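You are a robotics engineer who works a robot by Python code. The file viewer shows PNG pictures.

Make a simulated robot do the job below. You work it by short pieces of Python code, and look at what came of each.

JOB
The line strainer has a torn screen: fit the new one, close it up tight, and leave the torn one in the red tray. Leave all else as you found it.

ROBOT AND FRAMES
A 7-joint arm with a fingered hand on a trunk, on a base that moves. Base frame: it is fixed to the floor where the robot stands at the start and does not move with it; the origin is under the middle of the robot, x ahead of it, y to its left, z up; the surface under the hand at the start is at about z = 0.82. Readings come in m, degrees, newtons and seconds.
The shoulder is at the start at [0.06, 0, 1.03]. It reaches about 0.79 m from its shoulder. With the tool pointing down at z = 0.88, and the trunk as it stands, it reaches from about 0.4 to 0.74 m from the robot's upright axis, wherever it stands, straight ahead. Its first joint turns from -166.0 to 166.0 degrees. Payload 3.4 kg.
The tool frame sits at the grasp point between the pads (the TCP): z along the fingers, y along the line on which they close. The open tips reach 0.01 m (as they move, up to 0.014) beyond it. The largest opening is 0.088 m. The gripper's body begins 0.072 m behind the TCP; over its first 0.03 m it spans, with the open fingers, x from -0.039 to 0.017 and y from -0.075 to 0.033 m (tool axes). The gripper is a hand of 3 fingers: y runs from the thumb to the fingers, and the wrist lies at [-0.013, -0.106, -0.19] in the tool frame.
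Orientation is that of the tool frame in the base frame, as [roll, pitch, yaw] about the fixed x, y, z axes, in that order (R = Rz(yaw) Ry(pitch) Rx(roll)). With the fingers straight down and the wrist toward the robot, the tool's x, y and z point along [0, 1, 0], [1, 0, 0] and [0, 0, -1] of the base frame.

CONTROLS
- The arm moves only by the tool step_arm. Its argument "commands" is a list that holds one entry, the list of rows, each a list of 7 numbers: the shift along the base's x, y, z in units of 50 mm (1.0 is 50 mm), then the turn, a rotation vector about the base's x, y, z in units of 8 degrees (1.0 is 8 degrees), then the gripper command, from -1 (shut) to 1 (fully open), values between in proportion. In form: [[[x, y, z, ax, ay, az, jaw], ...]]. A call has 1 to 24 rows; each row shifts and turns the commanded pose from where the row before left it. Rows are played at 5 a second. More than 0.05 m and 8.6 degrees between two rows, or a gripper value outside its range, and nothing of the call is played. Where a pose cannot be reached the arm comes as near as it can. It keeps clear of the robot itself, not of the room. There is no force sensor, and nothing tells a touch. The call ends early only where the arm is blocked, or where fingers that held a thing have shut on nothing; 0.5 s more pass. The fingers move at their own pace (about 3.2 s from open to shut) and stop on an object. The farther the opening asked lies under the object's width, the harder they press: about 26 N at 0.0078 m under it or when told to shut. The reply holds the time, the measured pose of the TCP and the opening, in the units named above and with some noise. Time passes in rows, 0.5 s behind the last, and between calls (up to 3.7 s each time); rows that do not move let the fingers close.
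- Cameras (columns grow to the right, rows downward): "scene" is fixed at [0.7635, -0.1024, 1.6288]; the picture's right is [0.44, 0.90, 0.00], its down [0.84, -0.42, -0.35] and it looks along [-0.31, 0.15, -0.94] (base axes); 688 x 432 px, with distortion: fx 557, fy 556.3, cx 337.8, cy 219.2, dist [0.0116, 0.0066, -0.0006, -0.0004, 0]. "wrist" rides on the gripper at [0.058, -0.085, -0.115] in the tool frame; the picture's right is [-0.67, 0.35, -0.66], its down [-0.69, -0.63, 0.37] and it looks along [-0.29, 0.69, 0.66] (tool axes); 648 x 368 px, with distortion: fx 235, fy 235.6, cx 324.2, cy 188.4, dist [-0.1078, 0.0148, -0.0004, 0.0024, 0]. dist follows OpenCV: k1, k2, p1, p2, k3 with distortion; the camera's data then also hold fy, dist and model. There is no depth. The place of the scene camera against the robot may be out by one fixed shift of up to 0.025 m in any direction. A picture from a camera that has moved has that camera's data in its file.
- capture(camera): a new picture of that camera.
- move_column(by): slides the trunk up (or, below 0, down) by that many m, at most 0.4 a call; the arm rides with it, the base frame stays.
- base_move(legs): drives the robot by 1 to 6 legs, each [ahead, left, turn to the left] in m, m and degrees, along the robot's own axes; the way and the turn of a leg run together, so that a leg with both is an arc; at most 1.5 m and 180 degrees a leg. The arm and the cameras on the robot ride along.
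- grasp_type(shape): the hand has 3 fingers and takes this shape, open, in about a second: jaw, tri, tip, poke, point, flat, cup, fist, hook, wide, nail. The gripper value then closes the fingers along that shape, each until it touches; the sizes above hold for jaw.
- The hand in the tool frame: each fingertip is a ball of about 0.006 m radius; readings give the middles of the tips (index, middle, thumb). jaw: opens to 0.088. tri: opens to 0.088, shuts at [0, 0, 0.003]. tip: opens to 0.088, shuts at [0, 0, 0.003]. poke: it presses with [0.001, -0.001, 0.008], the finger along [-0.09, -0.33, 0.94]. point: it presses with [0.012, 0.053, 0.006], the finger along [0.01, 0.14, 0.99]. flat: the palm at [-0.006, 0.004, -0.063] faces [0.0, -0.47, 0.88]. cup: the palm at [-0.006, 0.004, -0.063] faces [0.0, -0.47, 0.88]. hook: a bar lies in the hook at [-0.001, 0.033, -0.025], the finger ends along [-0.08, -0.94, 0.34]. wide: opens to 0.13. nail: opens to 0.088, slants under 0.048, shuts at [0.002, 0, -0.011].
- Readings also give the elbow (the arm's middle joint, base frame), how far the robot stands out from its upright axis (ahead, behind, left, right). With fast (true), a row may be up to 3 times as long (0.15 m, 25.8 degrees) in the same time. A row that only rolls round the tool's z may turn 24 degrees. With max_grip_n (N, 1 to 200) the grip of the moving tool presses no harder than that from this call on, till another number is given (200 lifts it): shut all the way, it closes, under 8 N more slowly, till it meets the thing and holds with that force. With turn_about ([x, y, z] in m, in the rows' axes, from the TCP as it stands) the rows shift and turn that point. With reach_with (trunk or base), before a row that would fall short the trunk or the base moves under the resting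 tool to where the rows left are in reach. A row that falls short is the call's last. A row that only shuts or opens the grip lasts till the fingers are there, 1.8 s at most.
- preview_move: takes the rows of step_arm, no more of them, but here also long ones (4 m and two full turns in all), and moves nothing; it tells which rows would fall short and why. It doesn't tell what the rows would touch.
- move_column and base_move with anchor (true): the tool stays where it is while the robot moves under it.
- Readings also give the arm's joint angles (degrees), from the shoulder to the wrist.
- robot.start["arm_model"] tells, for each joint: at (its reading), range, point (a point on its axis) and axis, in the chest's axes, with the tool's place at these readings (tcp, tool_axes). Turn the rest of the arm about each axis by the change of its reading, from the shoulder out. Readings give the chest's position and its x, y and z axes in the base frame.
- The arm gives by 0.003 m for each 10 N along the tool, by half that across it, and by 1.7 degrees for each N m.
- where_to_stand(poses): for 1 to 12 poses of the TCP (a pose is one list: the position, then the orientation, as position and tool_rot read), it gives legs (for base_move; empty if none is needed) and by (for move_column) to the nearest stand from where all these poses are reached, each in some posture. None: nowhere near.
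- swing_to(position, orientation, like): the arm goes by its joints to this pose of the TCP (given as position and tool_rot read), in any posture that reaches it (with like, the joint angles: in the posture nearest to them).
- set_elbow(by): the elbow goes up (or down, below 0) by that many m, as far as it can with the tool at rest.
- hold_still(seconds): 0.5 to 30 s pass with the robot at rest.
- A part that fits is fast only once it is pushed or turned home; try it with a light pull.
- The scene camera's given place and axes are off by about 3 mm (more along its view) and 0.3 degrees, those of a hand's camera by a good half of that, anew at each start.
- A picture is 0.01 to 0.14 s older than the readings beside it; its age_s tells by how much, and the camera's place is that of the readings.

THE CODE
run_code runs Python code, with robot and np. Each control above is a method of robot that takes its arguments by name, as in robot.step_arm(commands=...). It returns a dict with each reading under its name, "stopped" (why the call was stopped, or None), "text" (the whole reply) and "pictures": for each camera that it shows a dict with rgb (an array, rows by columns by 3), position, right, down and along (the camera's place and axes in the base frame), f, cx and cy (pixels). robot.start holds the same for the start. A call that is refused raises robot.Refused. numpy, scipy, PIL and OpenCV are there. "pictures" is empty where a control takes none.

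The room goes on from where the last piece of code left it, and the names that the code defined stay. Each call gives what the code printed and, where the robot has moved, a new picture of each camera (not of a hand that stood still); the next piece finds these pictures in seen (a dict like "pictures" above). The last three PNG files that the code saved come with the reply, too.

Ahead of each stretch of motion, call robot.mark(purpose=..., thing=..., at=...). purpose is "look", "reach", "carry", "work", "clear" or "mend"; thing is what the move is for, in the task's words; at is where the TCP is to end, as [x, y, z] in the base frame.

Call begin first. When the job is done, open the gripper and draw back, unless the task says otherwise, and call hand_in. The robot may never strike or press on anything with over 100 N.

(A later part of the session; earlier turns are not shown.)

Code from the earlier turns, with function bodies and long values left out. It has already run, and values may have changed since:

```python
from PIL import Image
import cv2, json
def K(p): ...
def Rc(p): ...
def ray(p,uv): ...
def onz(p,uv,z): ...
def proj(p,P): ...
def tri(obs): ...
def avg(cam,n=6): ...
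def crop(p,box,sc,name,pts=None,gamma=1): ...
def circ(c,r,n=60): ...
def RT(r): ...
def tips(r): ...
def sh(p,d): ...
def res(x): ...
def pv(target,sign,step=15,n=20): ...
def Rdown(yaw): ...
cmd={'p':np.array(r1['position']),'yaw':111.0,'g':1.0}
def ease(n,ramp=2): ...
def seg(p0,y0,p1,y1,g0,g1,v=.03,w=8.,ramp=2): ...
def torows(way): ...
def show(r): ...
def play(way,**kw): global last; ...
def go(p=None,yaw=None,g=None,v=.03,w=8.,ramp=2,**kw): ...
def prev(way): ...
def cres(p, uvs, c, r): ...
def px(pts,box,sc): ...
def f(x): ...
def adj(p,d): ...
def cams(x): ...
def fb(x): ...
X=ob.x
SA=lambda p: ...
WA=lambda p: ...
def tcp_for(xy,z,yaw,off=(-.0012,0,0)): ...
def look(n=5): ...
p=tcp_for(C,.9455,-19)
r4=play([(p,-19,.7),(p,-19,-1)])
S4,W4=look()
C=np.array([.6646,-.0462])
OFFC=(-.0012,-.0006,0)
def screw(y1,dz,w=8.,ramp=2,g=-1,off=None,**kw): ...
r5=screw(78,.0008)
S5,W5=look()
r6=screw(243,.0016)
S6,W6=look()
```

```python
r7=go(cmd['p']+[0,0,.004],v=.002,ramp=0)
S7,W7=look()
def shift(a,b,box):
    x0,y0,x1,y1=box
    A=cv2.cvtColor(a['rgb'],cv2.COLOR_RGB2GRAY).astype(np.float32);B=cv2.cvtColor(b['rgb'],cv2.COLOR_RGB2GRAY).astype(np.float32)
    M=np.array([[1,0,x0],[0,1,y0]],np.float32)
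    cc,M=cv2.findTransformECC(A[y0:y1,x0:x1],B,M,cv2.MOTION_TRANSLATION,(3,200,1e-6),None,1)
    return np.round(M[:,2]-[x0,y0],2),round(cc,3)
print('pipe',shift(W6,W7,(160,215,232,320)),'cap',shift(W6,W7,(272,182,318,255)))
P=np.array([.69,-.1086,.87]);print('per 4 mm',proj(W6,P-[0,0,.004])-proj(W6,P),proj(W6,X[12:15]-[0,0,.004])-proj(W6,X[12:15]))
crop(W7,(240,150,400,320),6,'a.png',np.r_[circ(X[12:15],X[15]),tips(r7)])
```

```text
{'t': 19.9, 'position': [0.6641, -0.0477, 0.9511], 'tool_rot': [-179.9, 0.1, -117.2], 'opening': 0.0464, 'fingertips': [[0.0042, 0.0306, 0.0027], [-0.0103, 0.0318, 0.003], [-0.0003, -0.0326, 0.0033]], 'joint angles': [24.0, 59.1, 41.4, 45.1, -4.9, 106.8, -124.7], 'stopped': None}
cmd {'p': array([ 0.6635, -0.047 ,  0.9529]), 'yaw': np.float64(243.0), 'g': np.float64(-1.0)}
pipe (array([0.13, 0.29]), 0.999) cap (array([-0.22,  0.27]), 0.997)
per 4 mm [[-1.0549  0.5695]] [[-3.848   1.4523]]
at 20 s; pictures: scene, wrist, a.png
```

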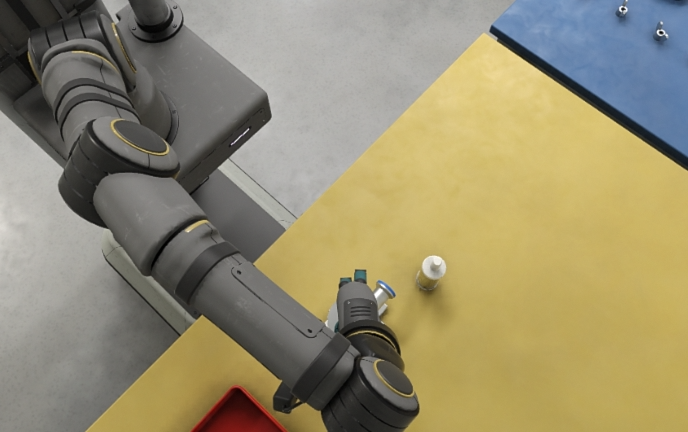

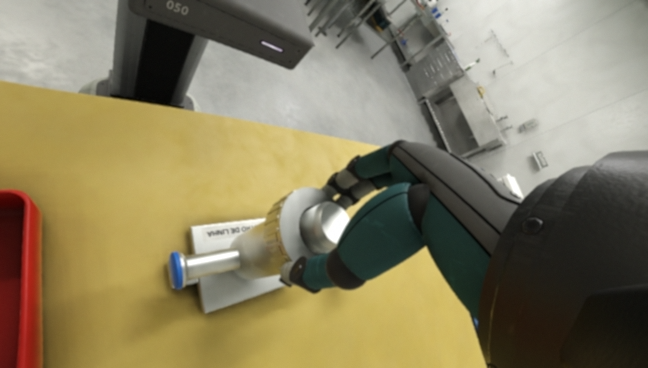

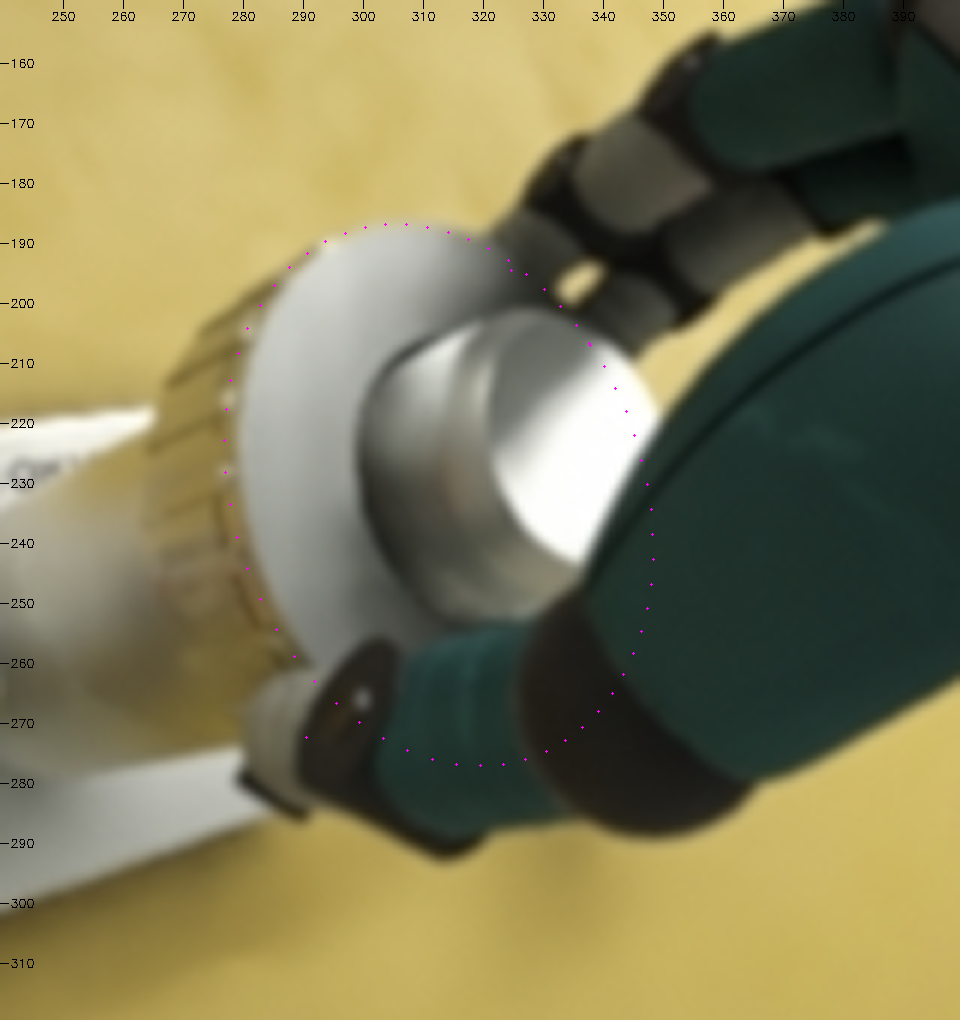

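```python
def regrip(y1,z,gopen=.75,off=None,w=20.):
    off=OFFC if off is None else off
    y0=cmd['yaw'];pa=tcp_for(C,z,y0,off);pb=tcp_for(C,z,y1,off)
    way=[(pa,y0,gopen),(pa,y0,gopen+.05)]
    way+=[(pb,y,gopen+.05) for _,y,_ in seg(pb,y0,pb,y1,0,0,w=w,ramp=2)]
    way+=[(pb,y1,gopen+.05),(pb,y1,-1)]
    return play(way)
robot.mark(purpose="work",thing="line strainer's cap (unscrew)",at=[*C,.953])
r8=regrip(-19,.9485)
S8,W8=look()
print('plate',shift(W4,W8,(195,165,255,340)),'cap',shift(W4,W8,(279,182,318,255)))
crop(W8,(240,150,400,320),6,'a.png',np.r_[circ(X[12:15],X[15]),tips(r8)])
```

```text
{'t': 26.6, 'position': [0.6671, -0.0475, 0.9485], 'tool_rot': [180.0, 0.2, -18.8], 'opening': 0.0472, 'fingertips': [[0.0042, 0.0306, 0.0027], [-0.0091, 0.0318, 0.0032], [-0.0003, -0.0326, 0.0033]], 'joint angles': [-20.6, 49.7, -22.2, 55.4, -10.1, 102.9, 131.7], 'stopped': None}
cmd {'p': array([ 0.6655, -0.0472,  0.9485]), 'yaw': -19, 'g': -1}
plate (array([-0.42,  0.03]), 0.993) cap (array([0.63, 0.4 ]), 0.965)
at 27 s; pictures: scene, wrist, a.png
```

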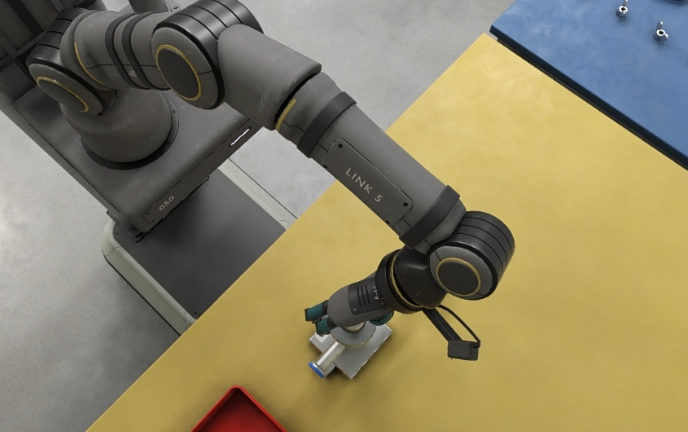

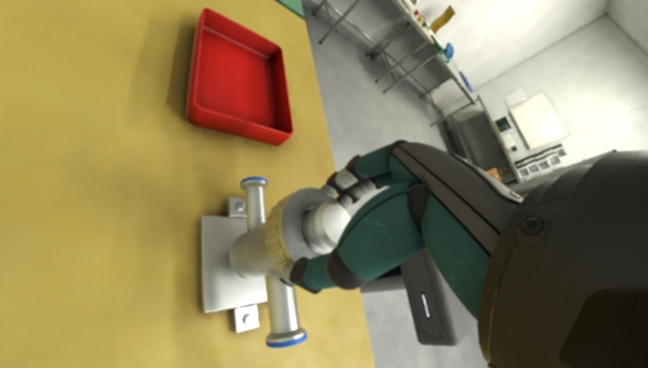

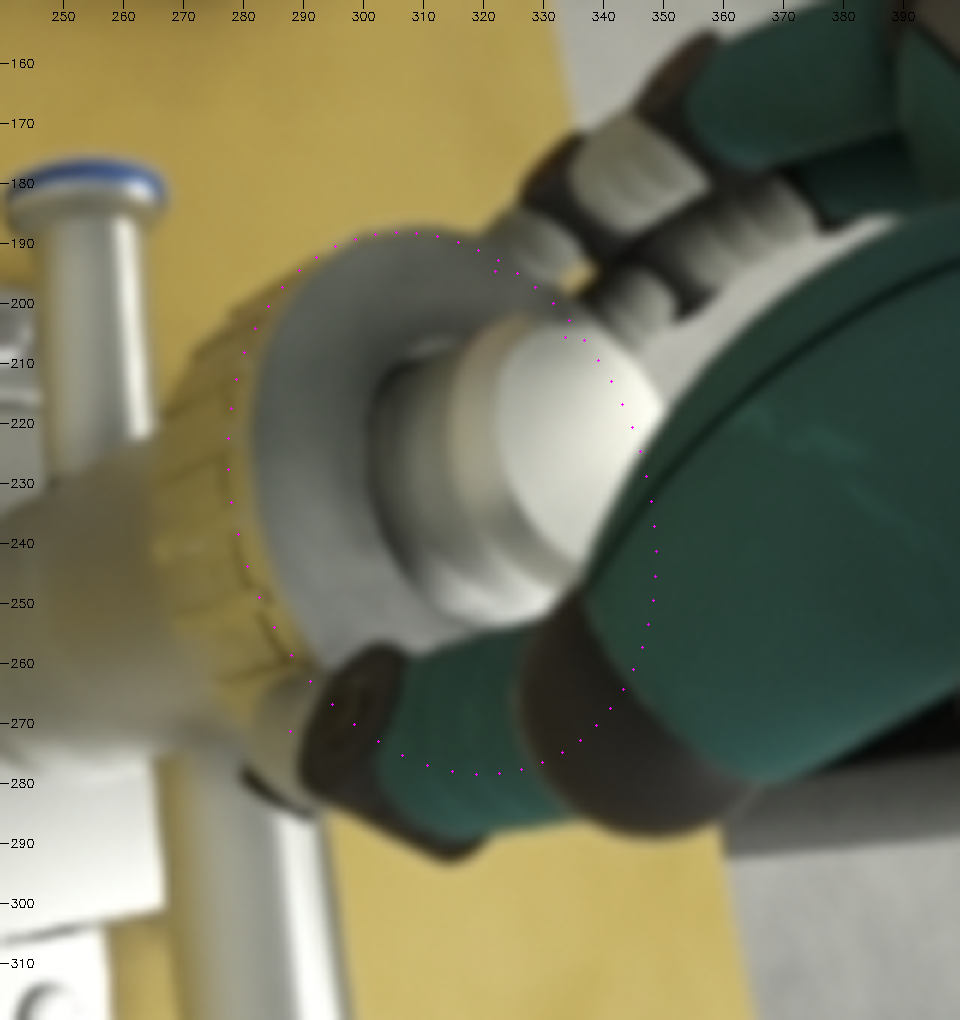

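```python
r9=screw(111,.0014+.0025)
S9,W9=look()
crop(W9,(240,150,400,320),6,'a.png',np.r_[circ(X[12:15],X[15]),circ(X[12:15]+[0,0,.02],.013),tips(r9)])
```

```text
{'t': 31.1, 'position': [0.6644, -0.0453, 0.951], 'tool_rot': [-180.0, 0.2, 111.0], 'opening': 0.0449, 'fingertips': [[0.0052, 0.0311, 0.004], [-0.0091, 0.0318, 0.0032], [-0.0012, -0.0318, 0.002]], 'joint angles': [2.6, 9.1, 0.7, 113.7, 3.1, 20.2, -4.7], 'stopped': None}
cmd {'p': array([ 0.6647, -0.0449,  0.9524]), 'yaw': np.float64(111.0), 'g': -1}
at 31 s; pictures: scene, wrist, a.png
```

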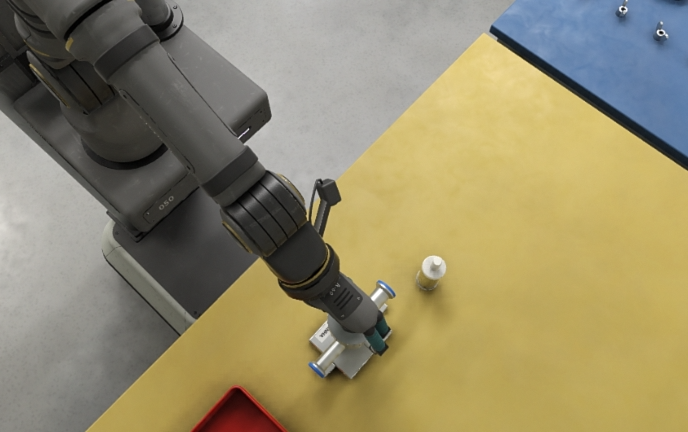

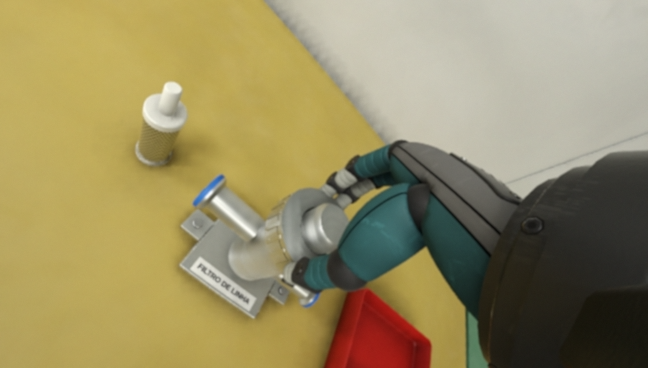

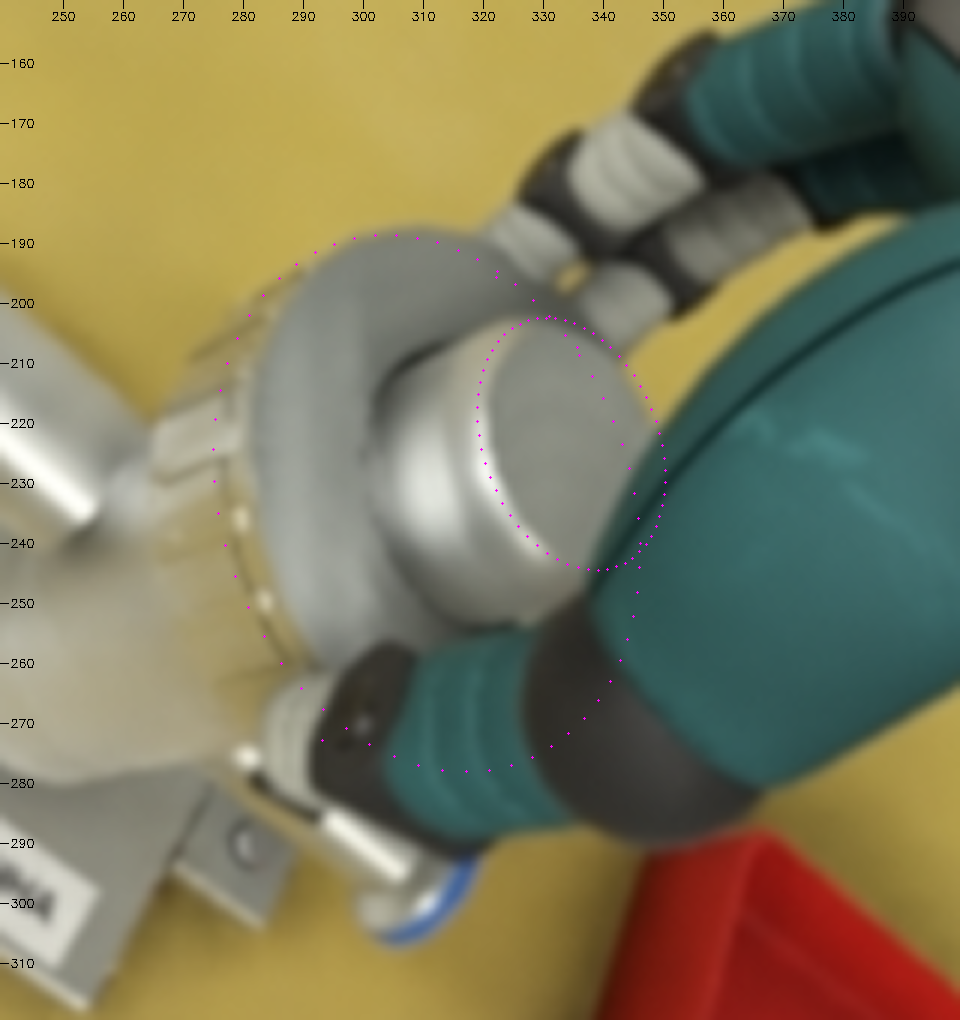

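```python
r10=screw(243,.0015+.001)
S10,W10=look()
print('pipe',shift(W7,W10,(160,215,232,320)),'cap',shift(W7,W10,(279,182,318,255)))
crop(W10,(240,150,400,320),6,'a.png',np.r_[circ(X[12:15]+[0,0,.0058],X[15]),circ(X[12:15]+[0,0,.02],.013),tips(r10)])
```

```text
{'t': 35.3, 'position': [0.6645, -0.048, 0.9534], 'tool_rot': [-179.8, -0.1, -117.1], 'opening': 0.0449, 'fingertips': [[0.0055, 0.0319, 0.0031], [-0.0091, 0.0318, 0.0032], [0.0013, -0.0326, 0.0016]], 'joint angles': [17.7, 56.0, 25.0, 44.0, 6.9, 107.7, -129.7], 'stopped': None}
cmd {'p': array([ 0.6635, -0.047 ,  0.9549]), 'yaw': np.float64(243.0), 'g': -1}
pipe (array([0.69, 0.61]), 0.996) cap (array([0.77, 0.36]), 0.972)
at 35 s; pictures: scene, wrist, a.png
```

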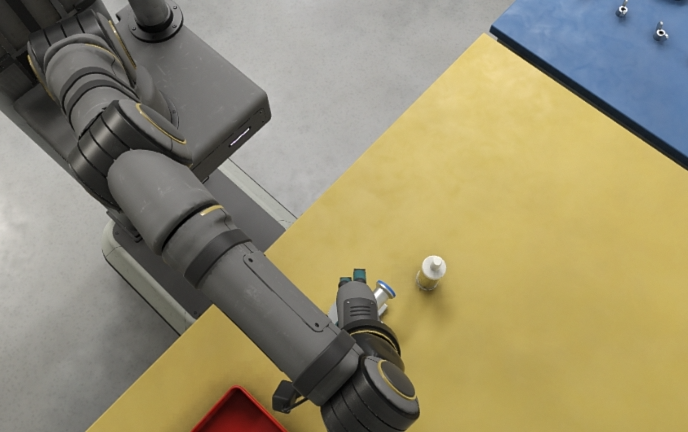

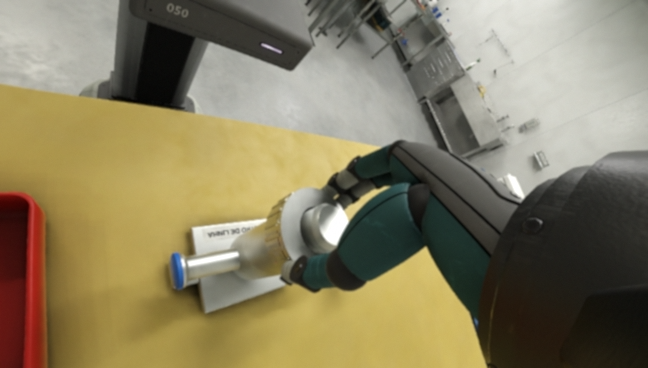

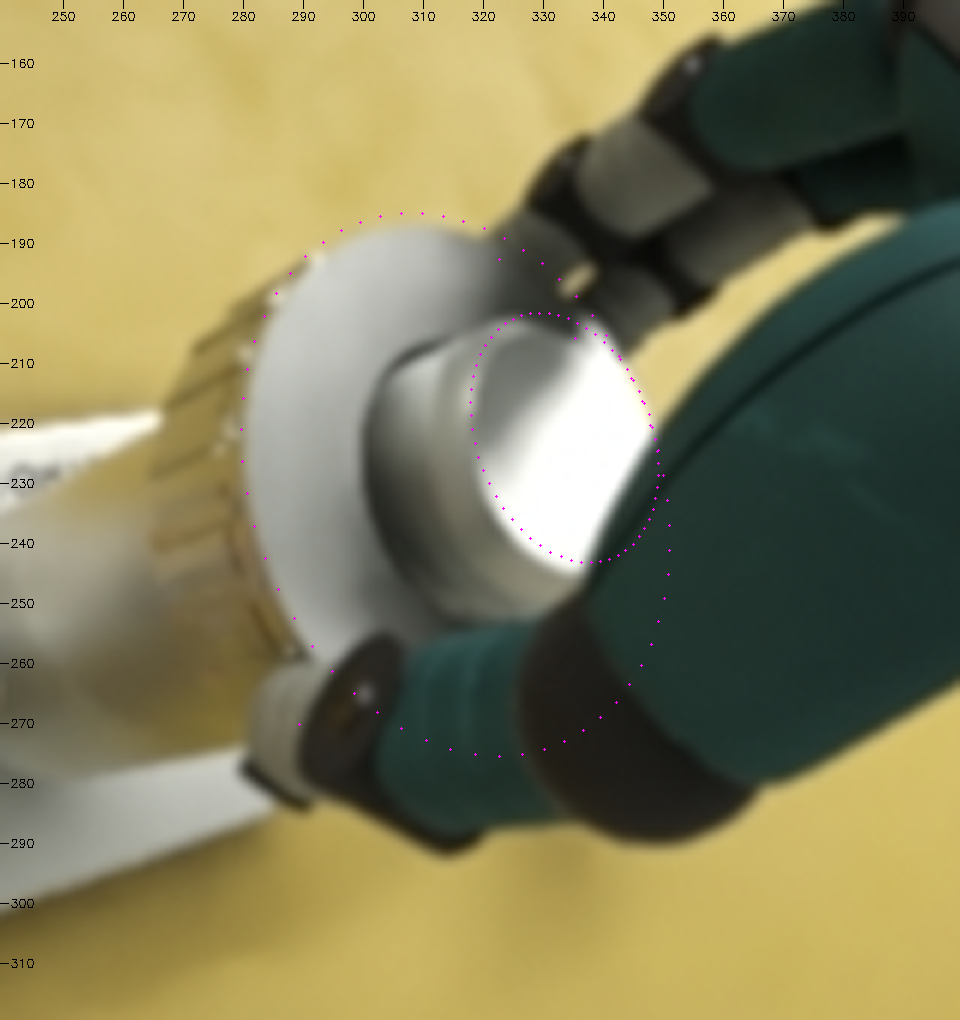

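```python
robot.mark(purpose="work",thing="line strainer's nut (unscrew)",at=[*C,.957])
r11=regrip(-10,.9515)
S11,W11=look(3)
r12=screw(50,.0007+.0035)
S12,W12=look()
print('cap',shift(W11,W12,(279,182,305,255)))
crop(W11,(240,150,400,320),6,'a.png',np.r_[circ(X[12:15]+[0,0,.0058],X[15]),circ(X[12:15]+[0,0,.02],.013),tips(r11)])
crop(W12,(240,150,400,320),6,'b.png',np.r_[circ(X[12:15]+[0,0,.0065],X[15]),circ(X[12:15]+[0,0,.02],.013),tips(r12)])
```

```text
{'t': 42.3, 'position': [0.6661, -0.047, 0.9505], 'tool_rot': [-179.8, 0.1, -9.7], 'opening': 0.0525, 'fingertips': [[0.005, 0.0331, 0.0053], [-0.0096, 0.0319, 0.0026], [0.0009, -0.0302, 0.003]], 'joint angles': [-31.0, 49.0, -37.6, 62.1, -3.9, 95.8, 120.2], 'stopped': None}
cmd {'p': array([ 0.6657, -0.047 ,  0.9515]), 'yaw': -10, 'g': -1}
{'t': 44.8, 'position': [0.6647, -0.0436, 0.9518], 'tool_rot': [180.0, 0.0, 49.7], 'opening': 0.0503, 'fingertips': [[0.005, 0.0331, 0.0053], [-0.0093, 0.0319, 0.0036], [0.0008, -0.0317, 0.0021]], 'joint angles': [-41.7, 23.3, -35.6, 99.4, -27.7, 51.8, 86.6], 'stopped': None}
cmd {'p': array([ 0.6658, -0.0457,  0.9557]), 'yaw': np.float64(50.0), 'g': -1}
cap (array([ 0.64, -0.34]), 0.832)
at 45 s; pictures: scene, wrist, a.png, b.png
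```

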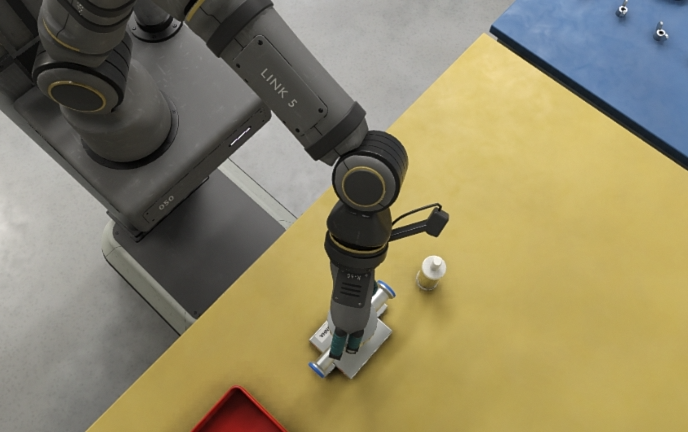

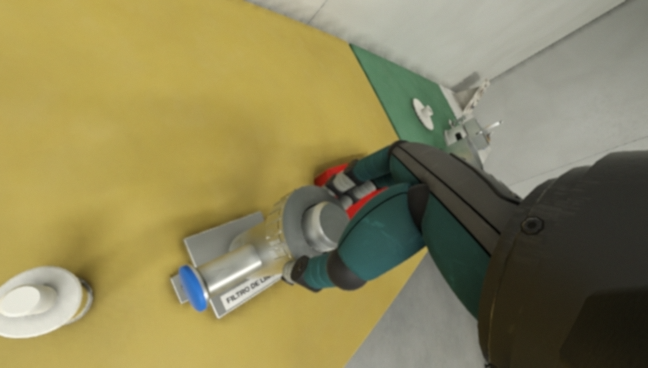

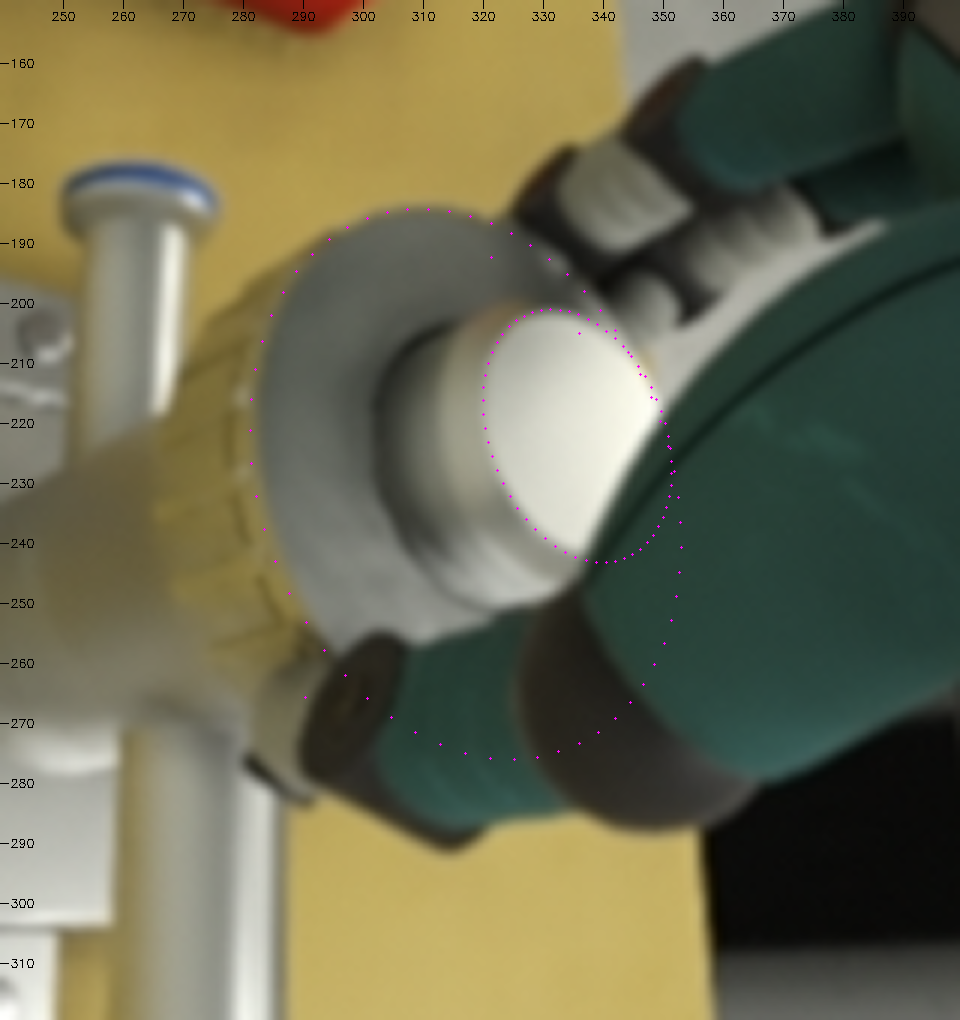

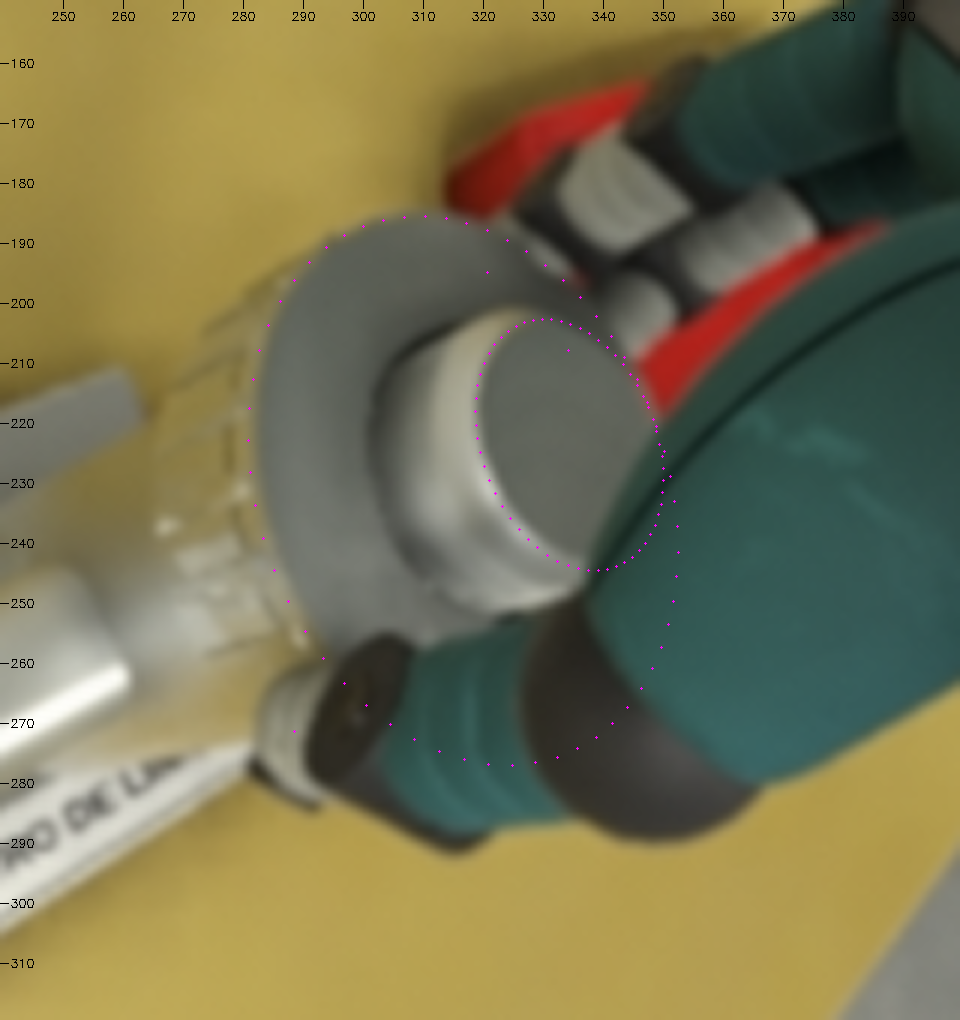

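```python
r13=screw(125,.0006)
S13,W13=look()
crop(W13,(240,150,400,320),6,'b.png',np.r_[circ(X[12:15]+[0,0,.0073],X[15]),circ(X[12:15]+[0,0,.02],.013),tips(r13)])
```

```text
{'t': 47.8, 'position': [0.6644, -0.0465, 0.9546], 'tool_rot': [180.0, -0.1, 125.0], 'opening': 0.0508, 'fingertips': [[0.004, 0.0321, 0.0058], [-0.0089, 0.0327, 0.0036], [0.0004, -0.0321, 0.0027]], 'joint angles': [3.0, 10.4, -3.5, 111.8, 30.4, 25.7, -44.0], 'stopped': None}
cmd {'p': array([ 0.6644, -0.0449,  0.9563]), 'yaw': np.float64(125.0), 'g': -1}
at 48 s; pictures: scene, wrist, b.png
```

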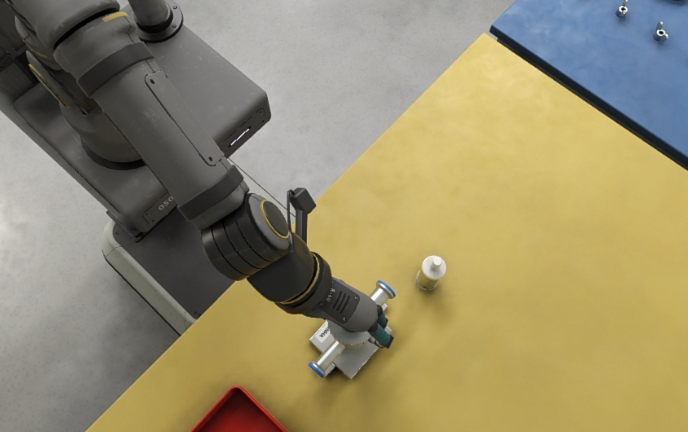

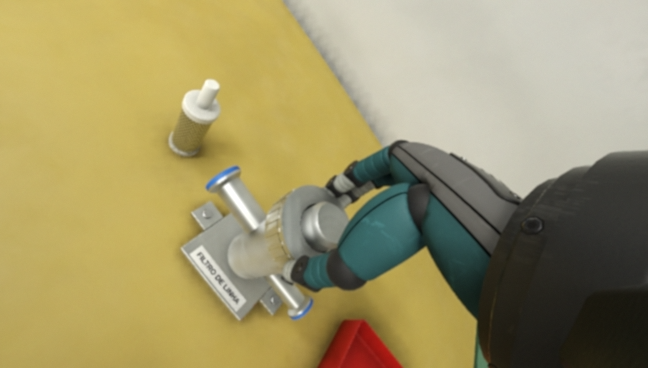

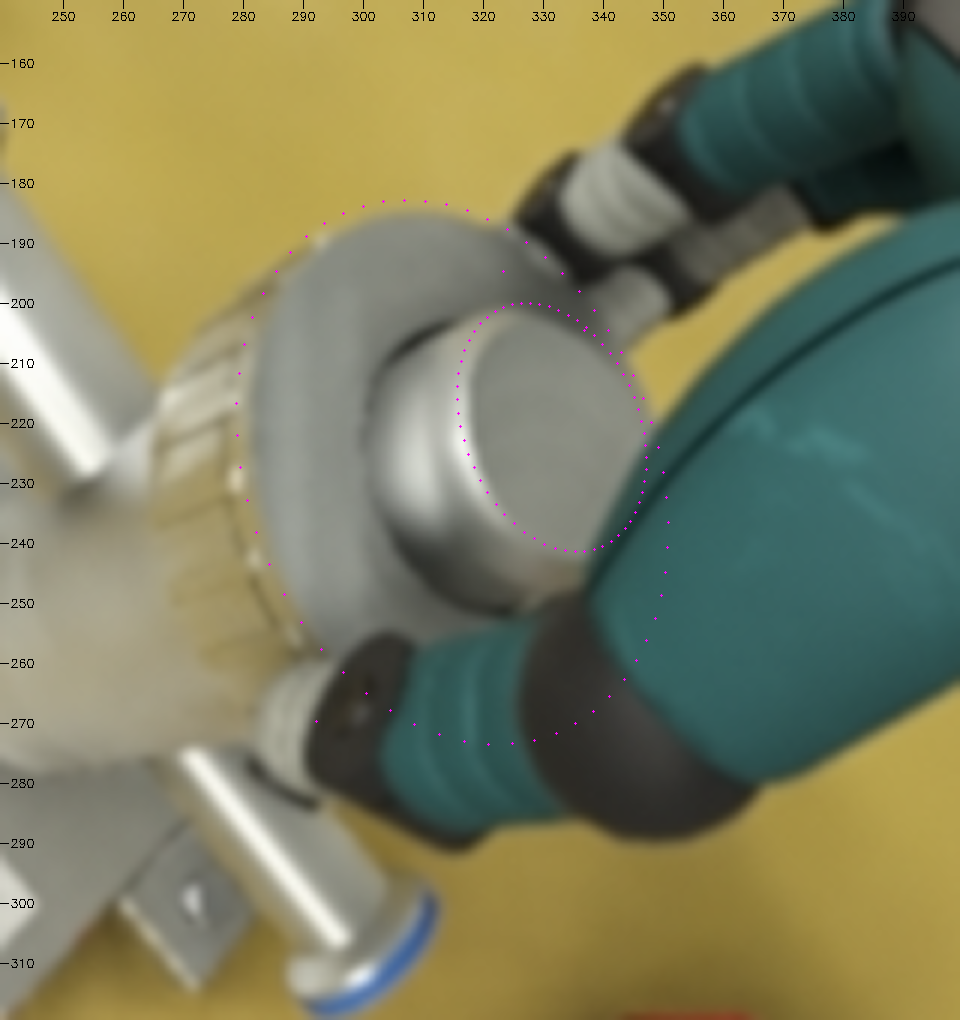

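```python
r14=screw(210,.0015)
S14,W14=look()
crop(W14,(240,150,400,320),6,'b.png',np.r_[circ(X[12:15]+[0,0,.0083],X[15]),circ(X[12:15]+[0,0,.02],.013),tips(r14)])
```

```text
{'t': 50.9, 'position': [0.6647, -0.049, 0.9535], 'tool_rot': [-180.0, -0.1, -150.1], 'opening': 0.051, 'fingertips': [[0.004, 0.0321, 0.0058], [-0.0089, 0.0327, 0.0036], [0.0004, -0.0321, 0.0027]], 'joint angles': [17.8, 40.2, 9.2, 68.0, 28.8, 86.1, -114.5], 'stopped': None}
cmd {'p': array([ 0.6633, -0.0463,  0.9578]), 'yaw': np.float64(210.0), 'g': -1}
at 51 s; pictures: scene, wrist, b.png
```

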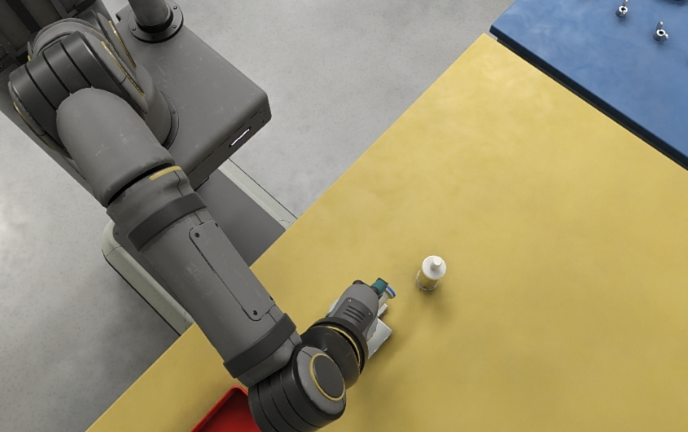

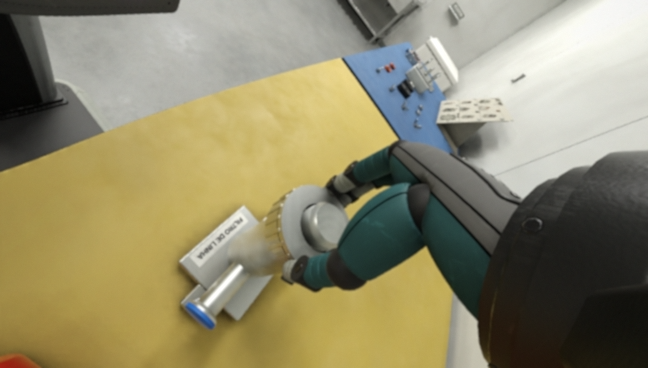

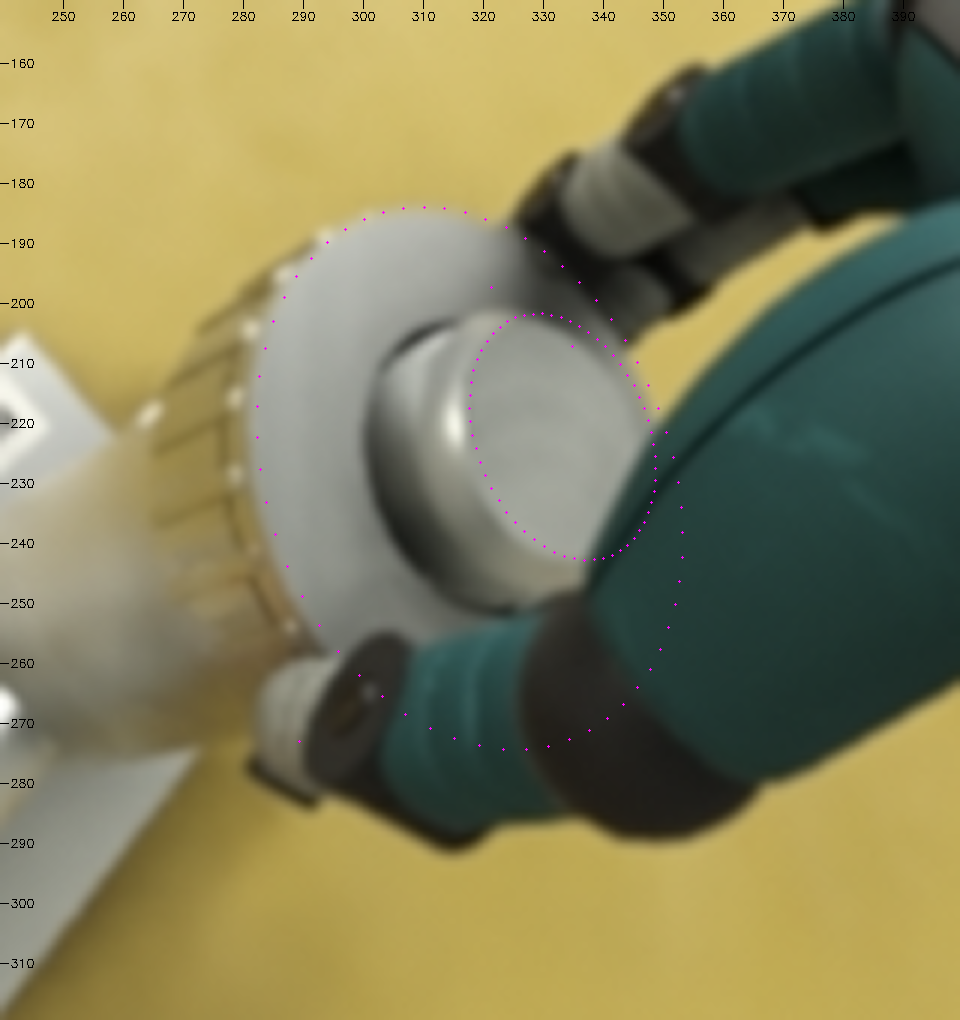

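```python
r15=screw(243,.0002,ramp=1)
S15,W15=look()
ims=[cv2.resize(w['rgb'][175:285,235:360],None,fx=4,fy=4,interpolation=cv2.INTER_CUBIC) for w in (W7,W10,W15)]
Image.fromarray(np.hstack(ims)).save('a.png')
for a,b in((W7,W10),(W10,W15)):
    print('pipe',shift(a,b,(160,215,232,320)),'cap',shift(a,b,(279,182,303,255)),'dome',shift(a,b,(316,215,336,243)))
crop(W15,(240,150,400,320),6,'b.png',np.r_[circ(X[12:15]+[0,0,.0086],X[15]),circ(X[12:15]+[0,0,.02],.013),tips(r15)])
```

```text
{'t': 52.7, 'position': [0.6654, -0.0483, 0.9547], 'tool_rot': [179.6, 0.0, -117.0], 'opening': 0.051, 'fingertips': [[0.0048, 0.0337, 0.0067], [-0.0089, 0.0327, 0.0036], [0.0002, -0.0311, 0.0019]], 'joint angles': [12.7, 55.3, 12.3, 42.7, 16.3, 109.5, -133.3], 'stopped': None}
cmd {'p': array([ 0.6635, -0.047 ,  0.958 ]), 'yaw': np.float64(243.0), 'g': -1}
pipe (array([0.69, 0.61]), 0.996) cap (array([ 0.92, -0.17]), 0.97) dome (array([-2.61,  1.09]), 0.997)
pipe (array([-1.34, -0.54]), 0.995) cap (array([ 1.31, -3.95]), 0.941) dome (array([-1.23, -0.93]), 0.994)
at 53 s; pictures: scene, wrist, a.png, b.png
```

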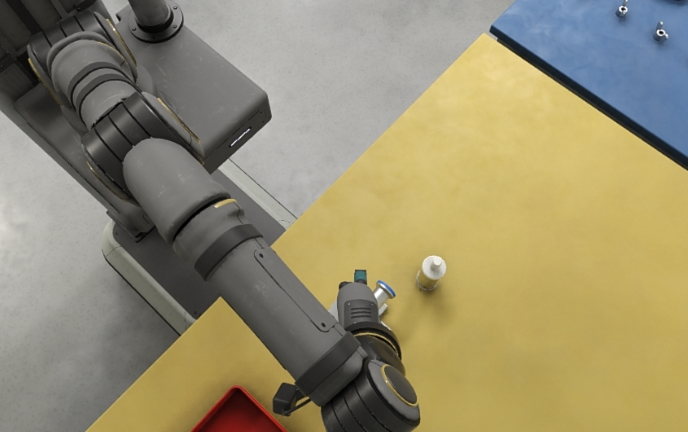

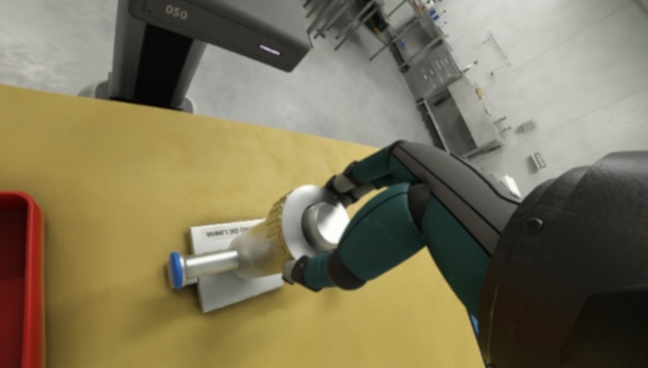

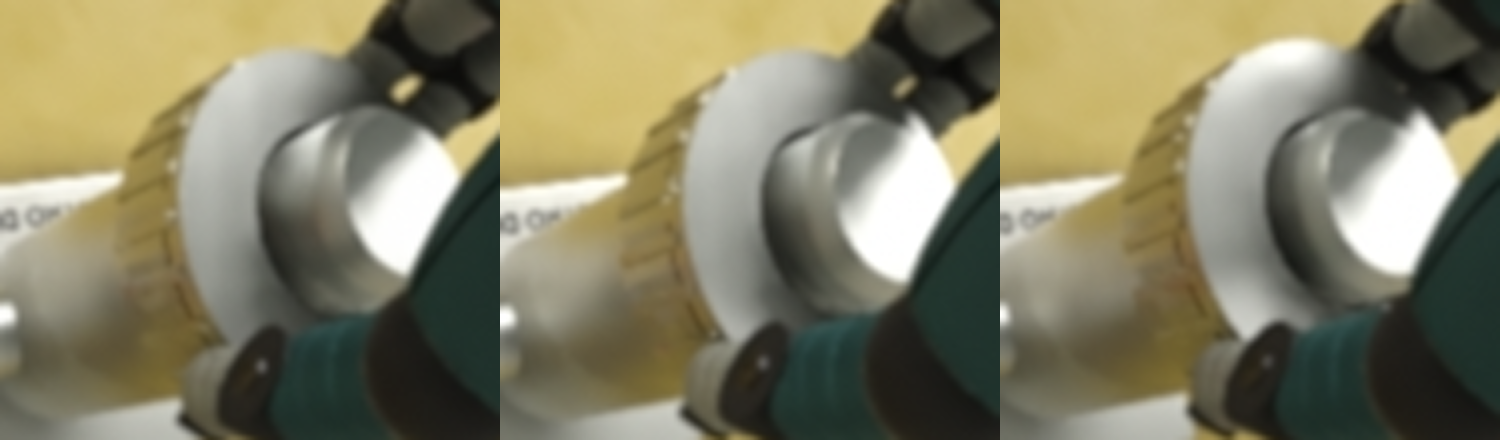

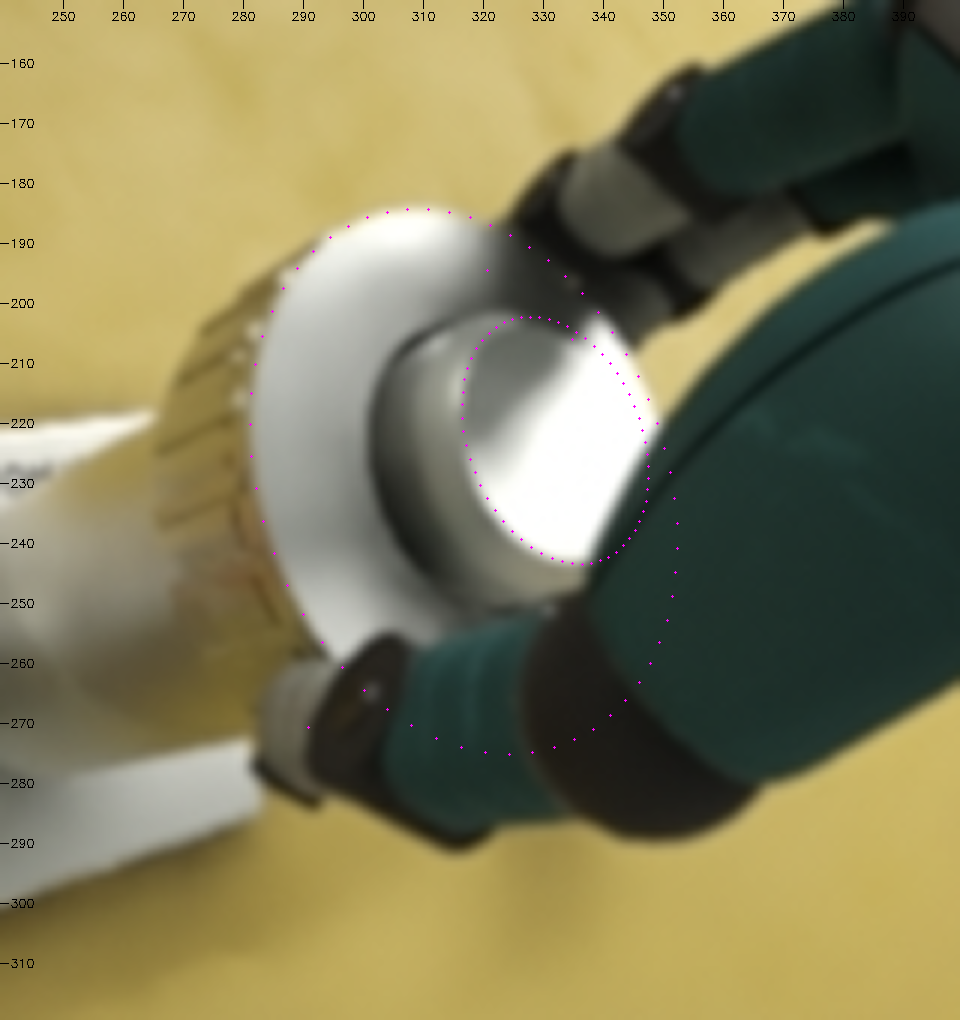

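```python
robot.mark(purpose="work",thing="line strainer's nut (unscrew)",at=[*C,.96])
OFFC=(-.0015,0,0)
r16=regrip(-10,.9550)
S16,W16=look(3)
r17=screw(60,.0008+.0032)
S17,W17=look()
crop(W16,(240,150,400,320),6,'a.png',np.r_[circ(X[12:15]+[0,0,.0086],X[15]),circ(X[12:15]+[0,0,.02],.013),tips(r16)])
crop(W17,(240,150,400,320),6,'b.png',np.r_[circ(X[12:15]+[0,0,.0094],X[15]),circ(X[12:15]+[0,0,.02],.013),tips(r17)])
```

```text
{'t': 59.6, 'position': [0.6662, -0.0464, 0.9536], 'tool_rot': [179.9, 0.1, -9.9], 'opening': 0.0477, 'fingertips': [[0.0051, 0.0323, 0.0036], [-0.0099, 0.0319, 0.0031], [0.0001, -0.032, 0.0026]], 'joint angles': [-32.2, 49.9, -40.6, 61.3, -2.0, 96.5, 118.9], 'stopped': None}
cmd {'p': array([ 0.6661, -0.0465,  0.955 ]), 'yaw': -10, 'g': -1}
{'t': 62.2, 'position': [0.6654, -0.0456, 0.9551], 'tool_rot': [179.9, 0.0, 60.2], 'opening': 0.0463, 'fingertips': [[0.0059, 0.031, 0.004], [-0.0099, 0.0307, 0.0031], [-0.001, -0.033, 0.0035]], 'joint angles': [-43.7, 19.6, -38.1, 103.9, -28.6, 44.4, 78.0], 'stopped': None}
cmd {'p': array([ 0.6653, -0.0449,  0.959 ]), 'yaw': np.float64(60.0), 'g': -1}
at 62 s; pictures: scene, wrist, a.png, b.png
```

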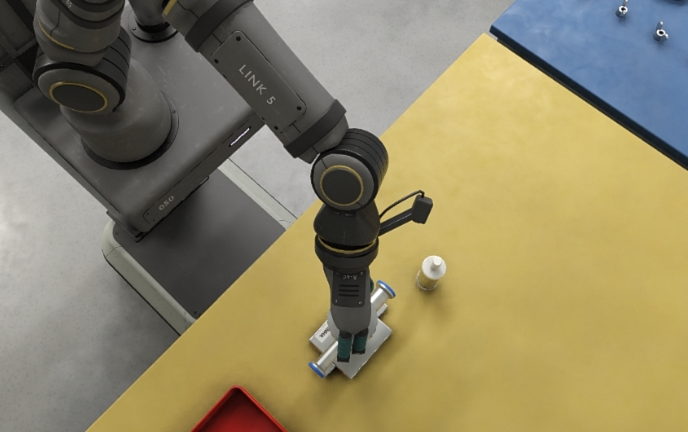

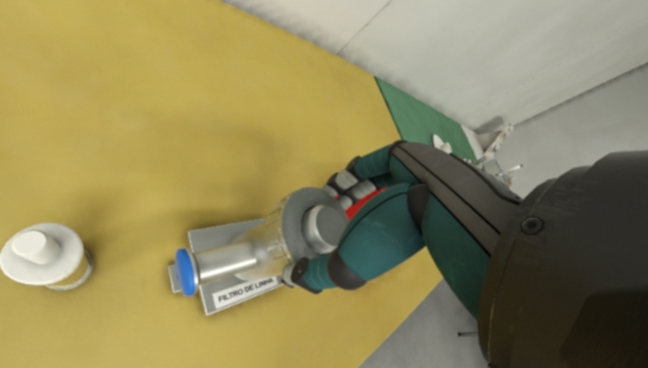

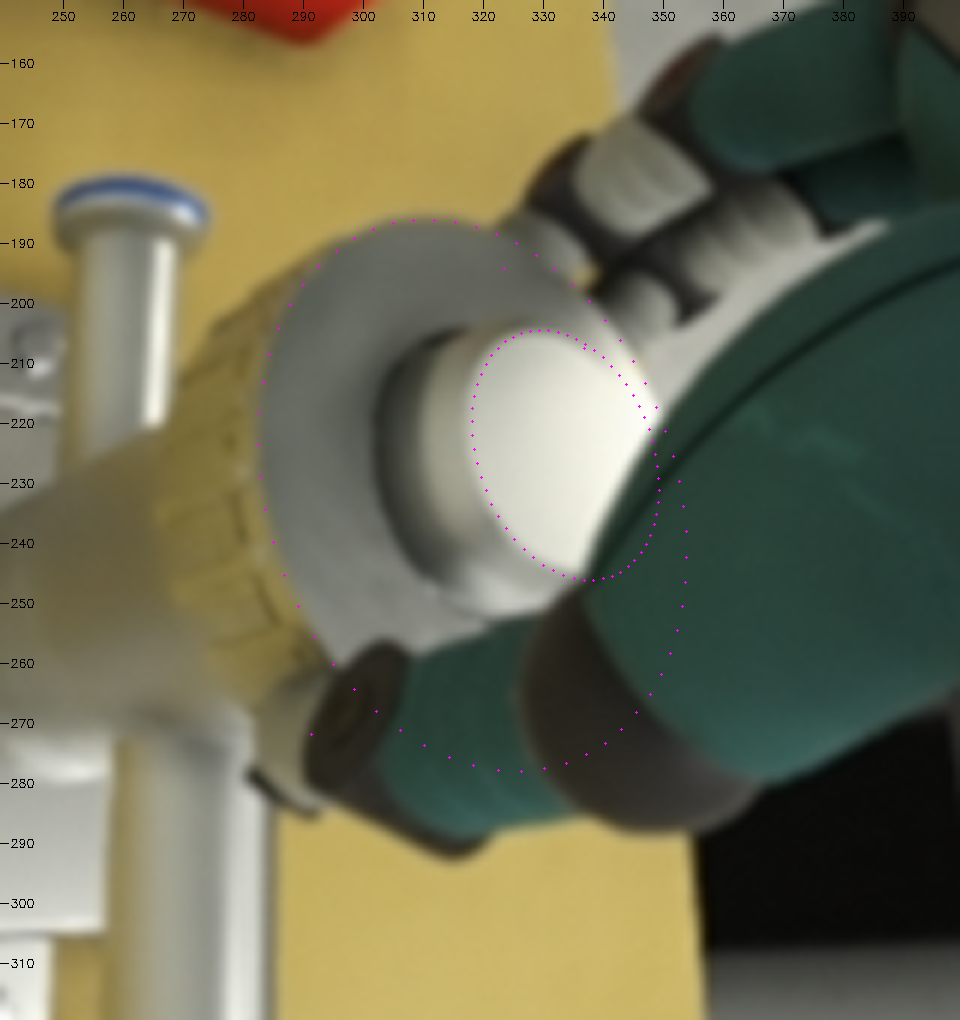

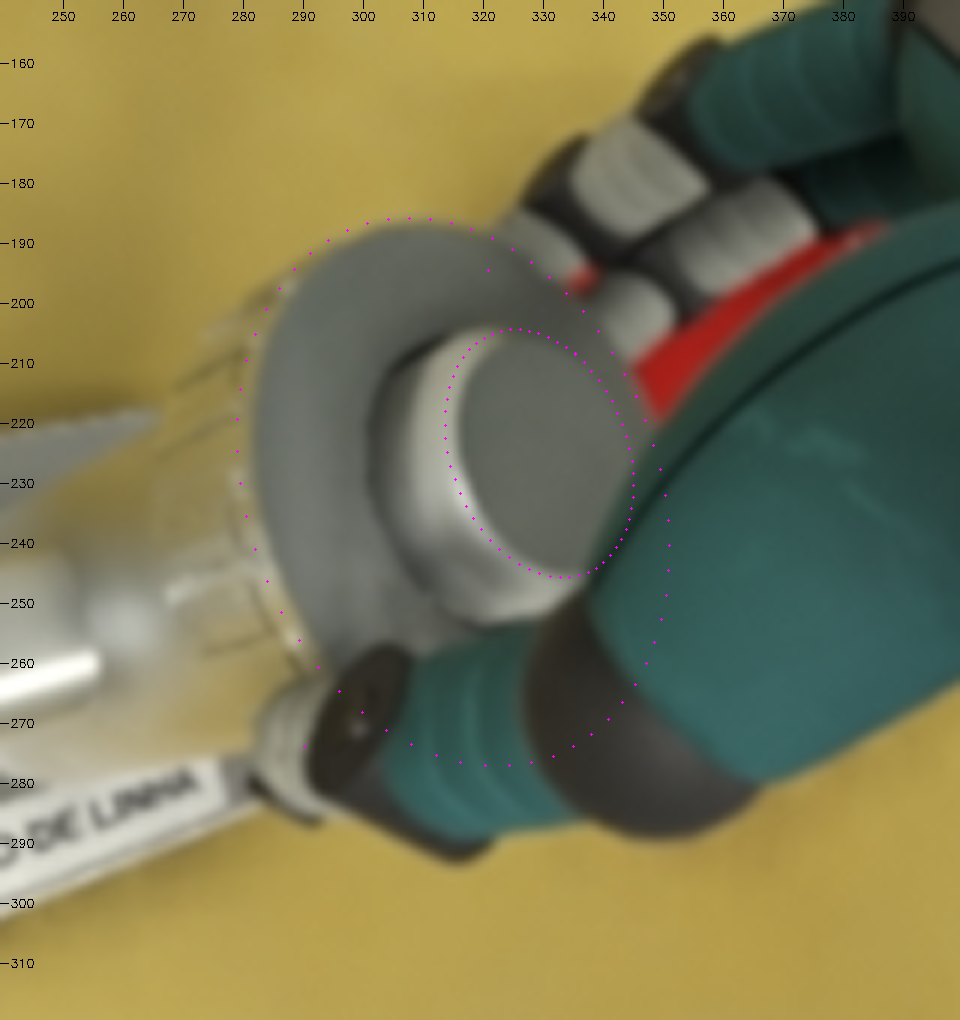

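```python
r18=screw(140,.0006)
S18,W18=look()
crop(W18,(240,150,400,320),6,'b.png',np.r_[circ(X[12:15]+[0,0,.0103],X[15]),circ(X[12:15]+[0,0,.02],.013),tips(r18)])
```

```text
{'t': 65.2, 'position': [0.6636, -0.0463, 0.9576], 'tool_rot': [180.0, 0.2, 139.9], 'opening': 0.0465, 'fingertips': [[0.0048, 0.0319, 0.0043], [-0.0092, 0.0301, 0.0025], [0.0002, -0.033, 0.0023]], 'joint angles': [6.4, 12.9, -3.5, 107.4, 40.9, 36.2, -67.2], 'stopped': None}
cmd {'p': array([ 0.6635, -0.0452,  0.9596]), 'yaw': np.float64(140.0), 'g': -1}
at 65 s; pictures: scene, wrist, b.png
```

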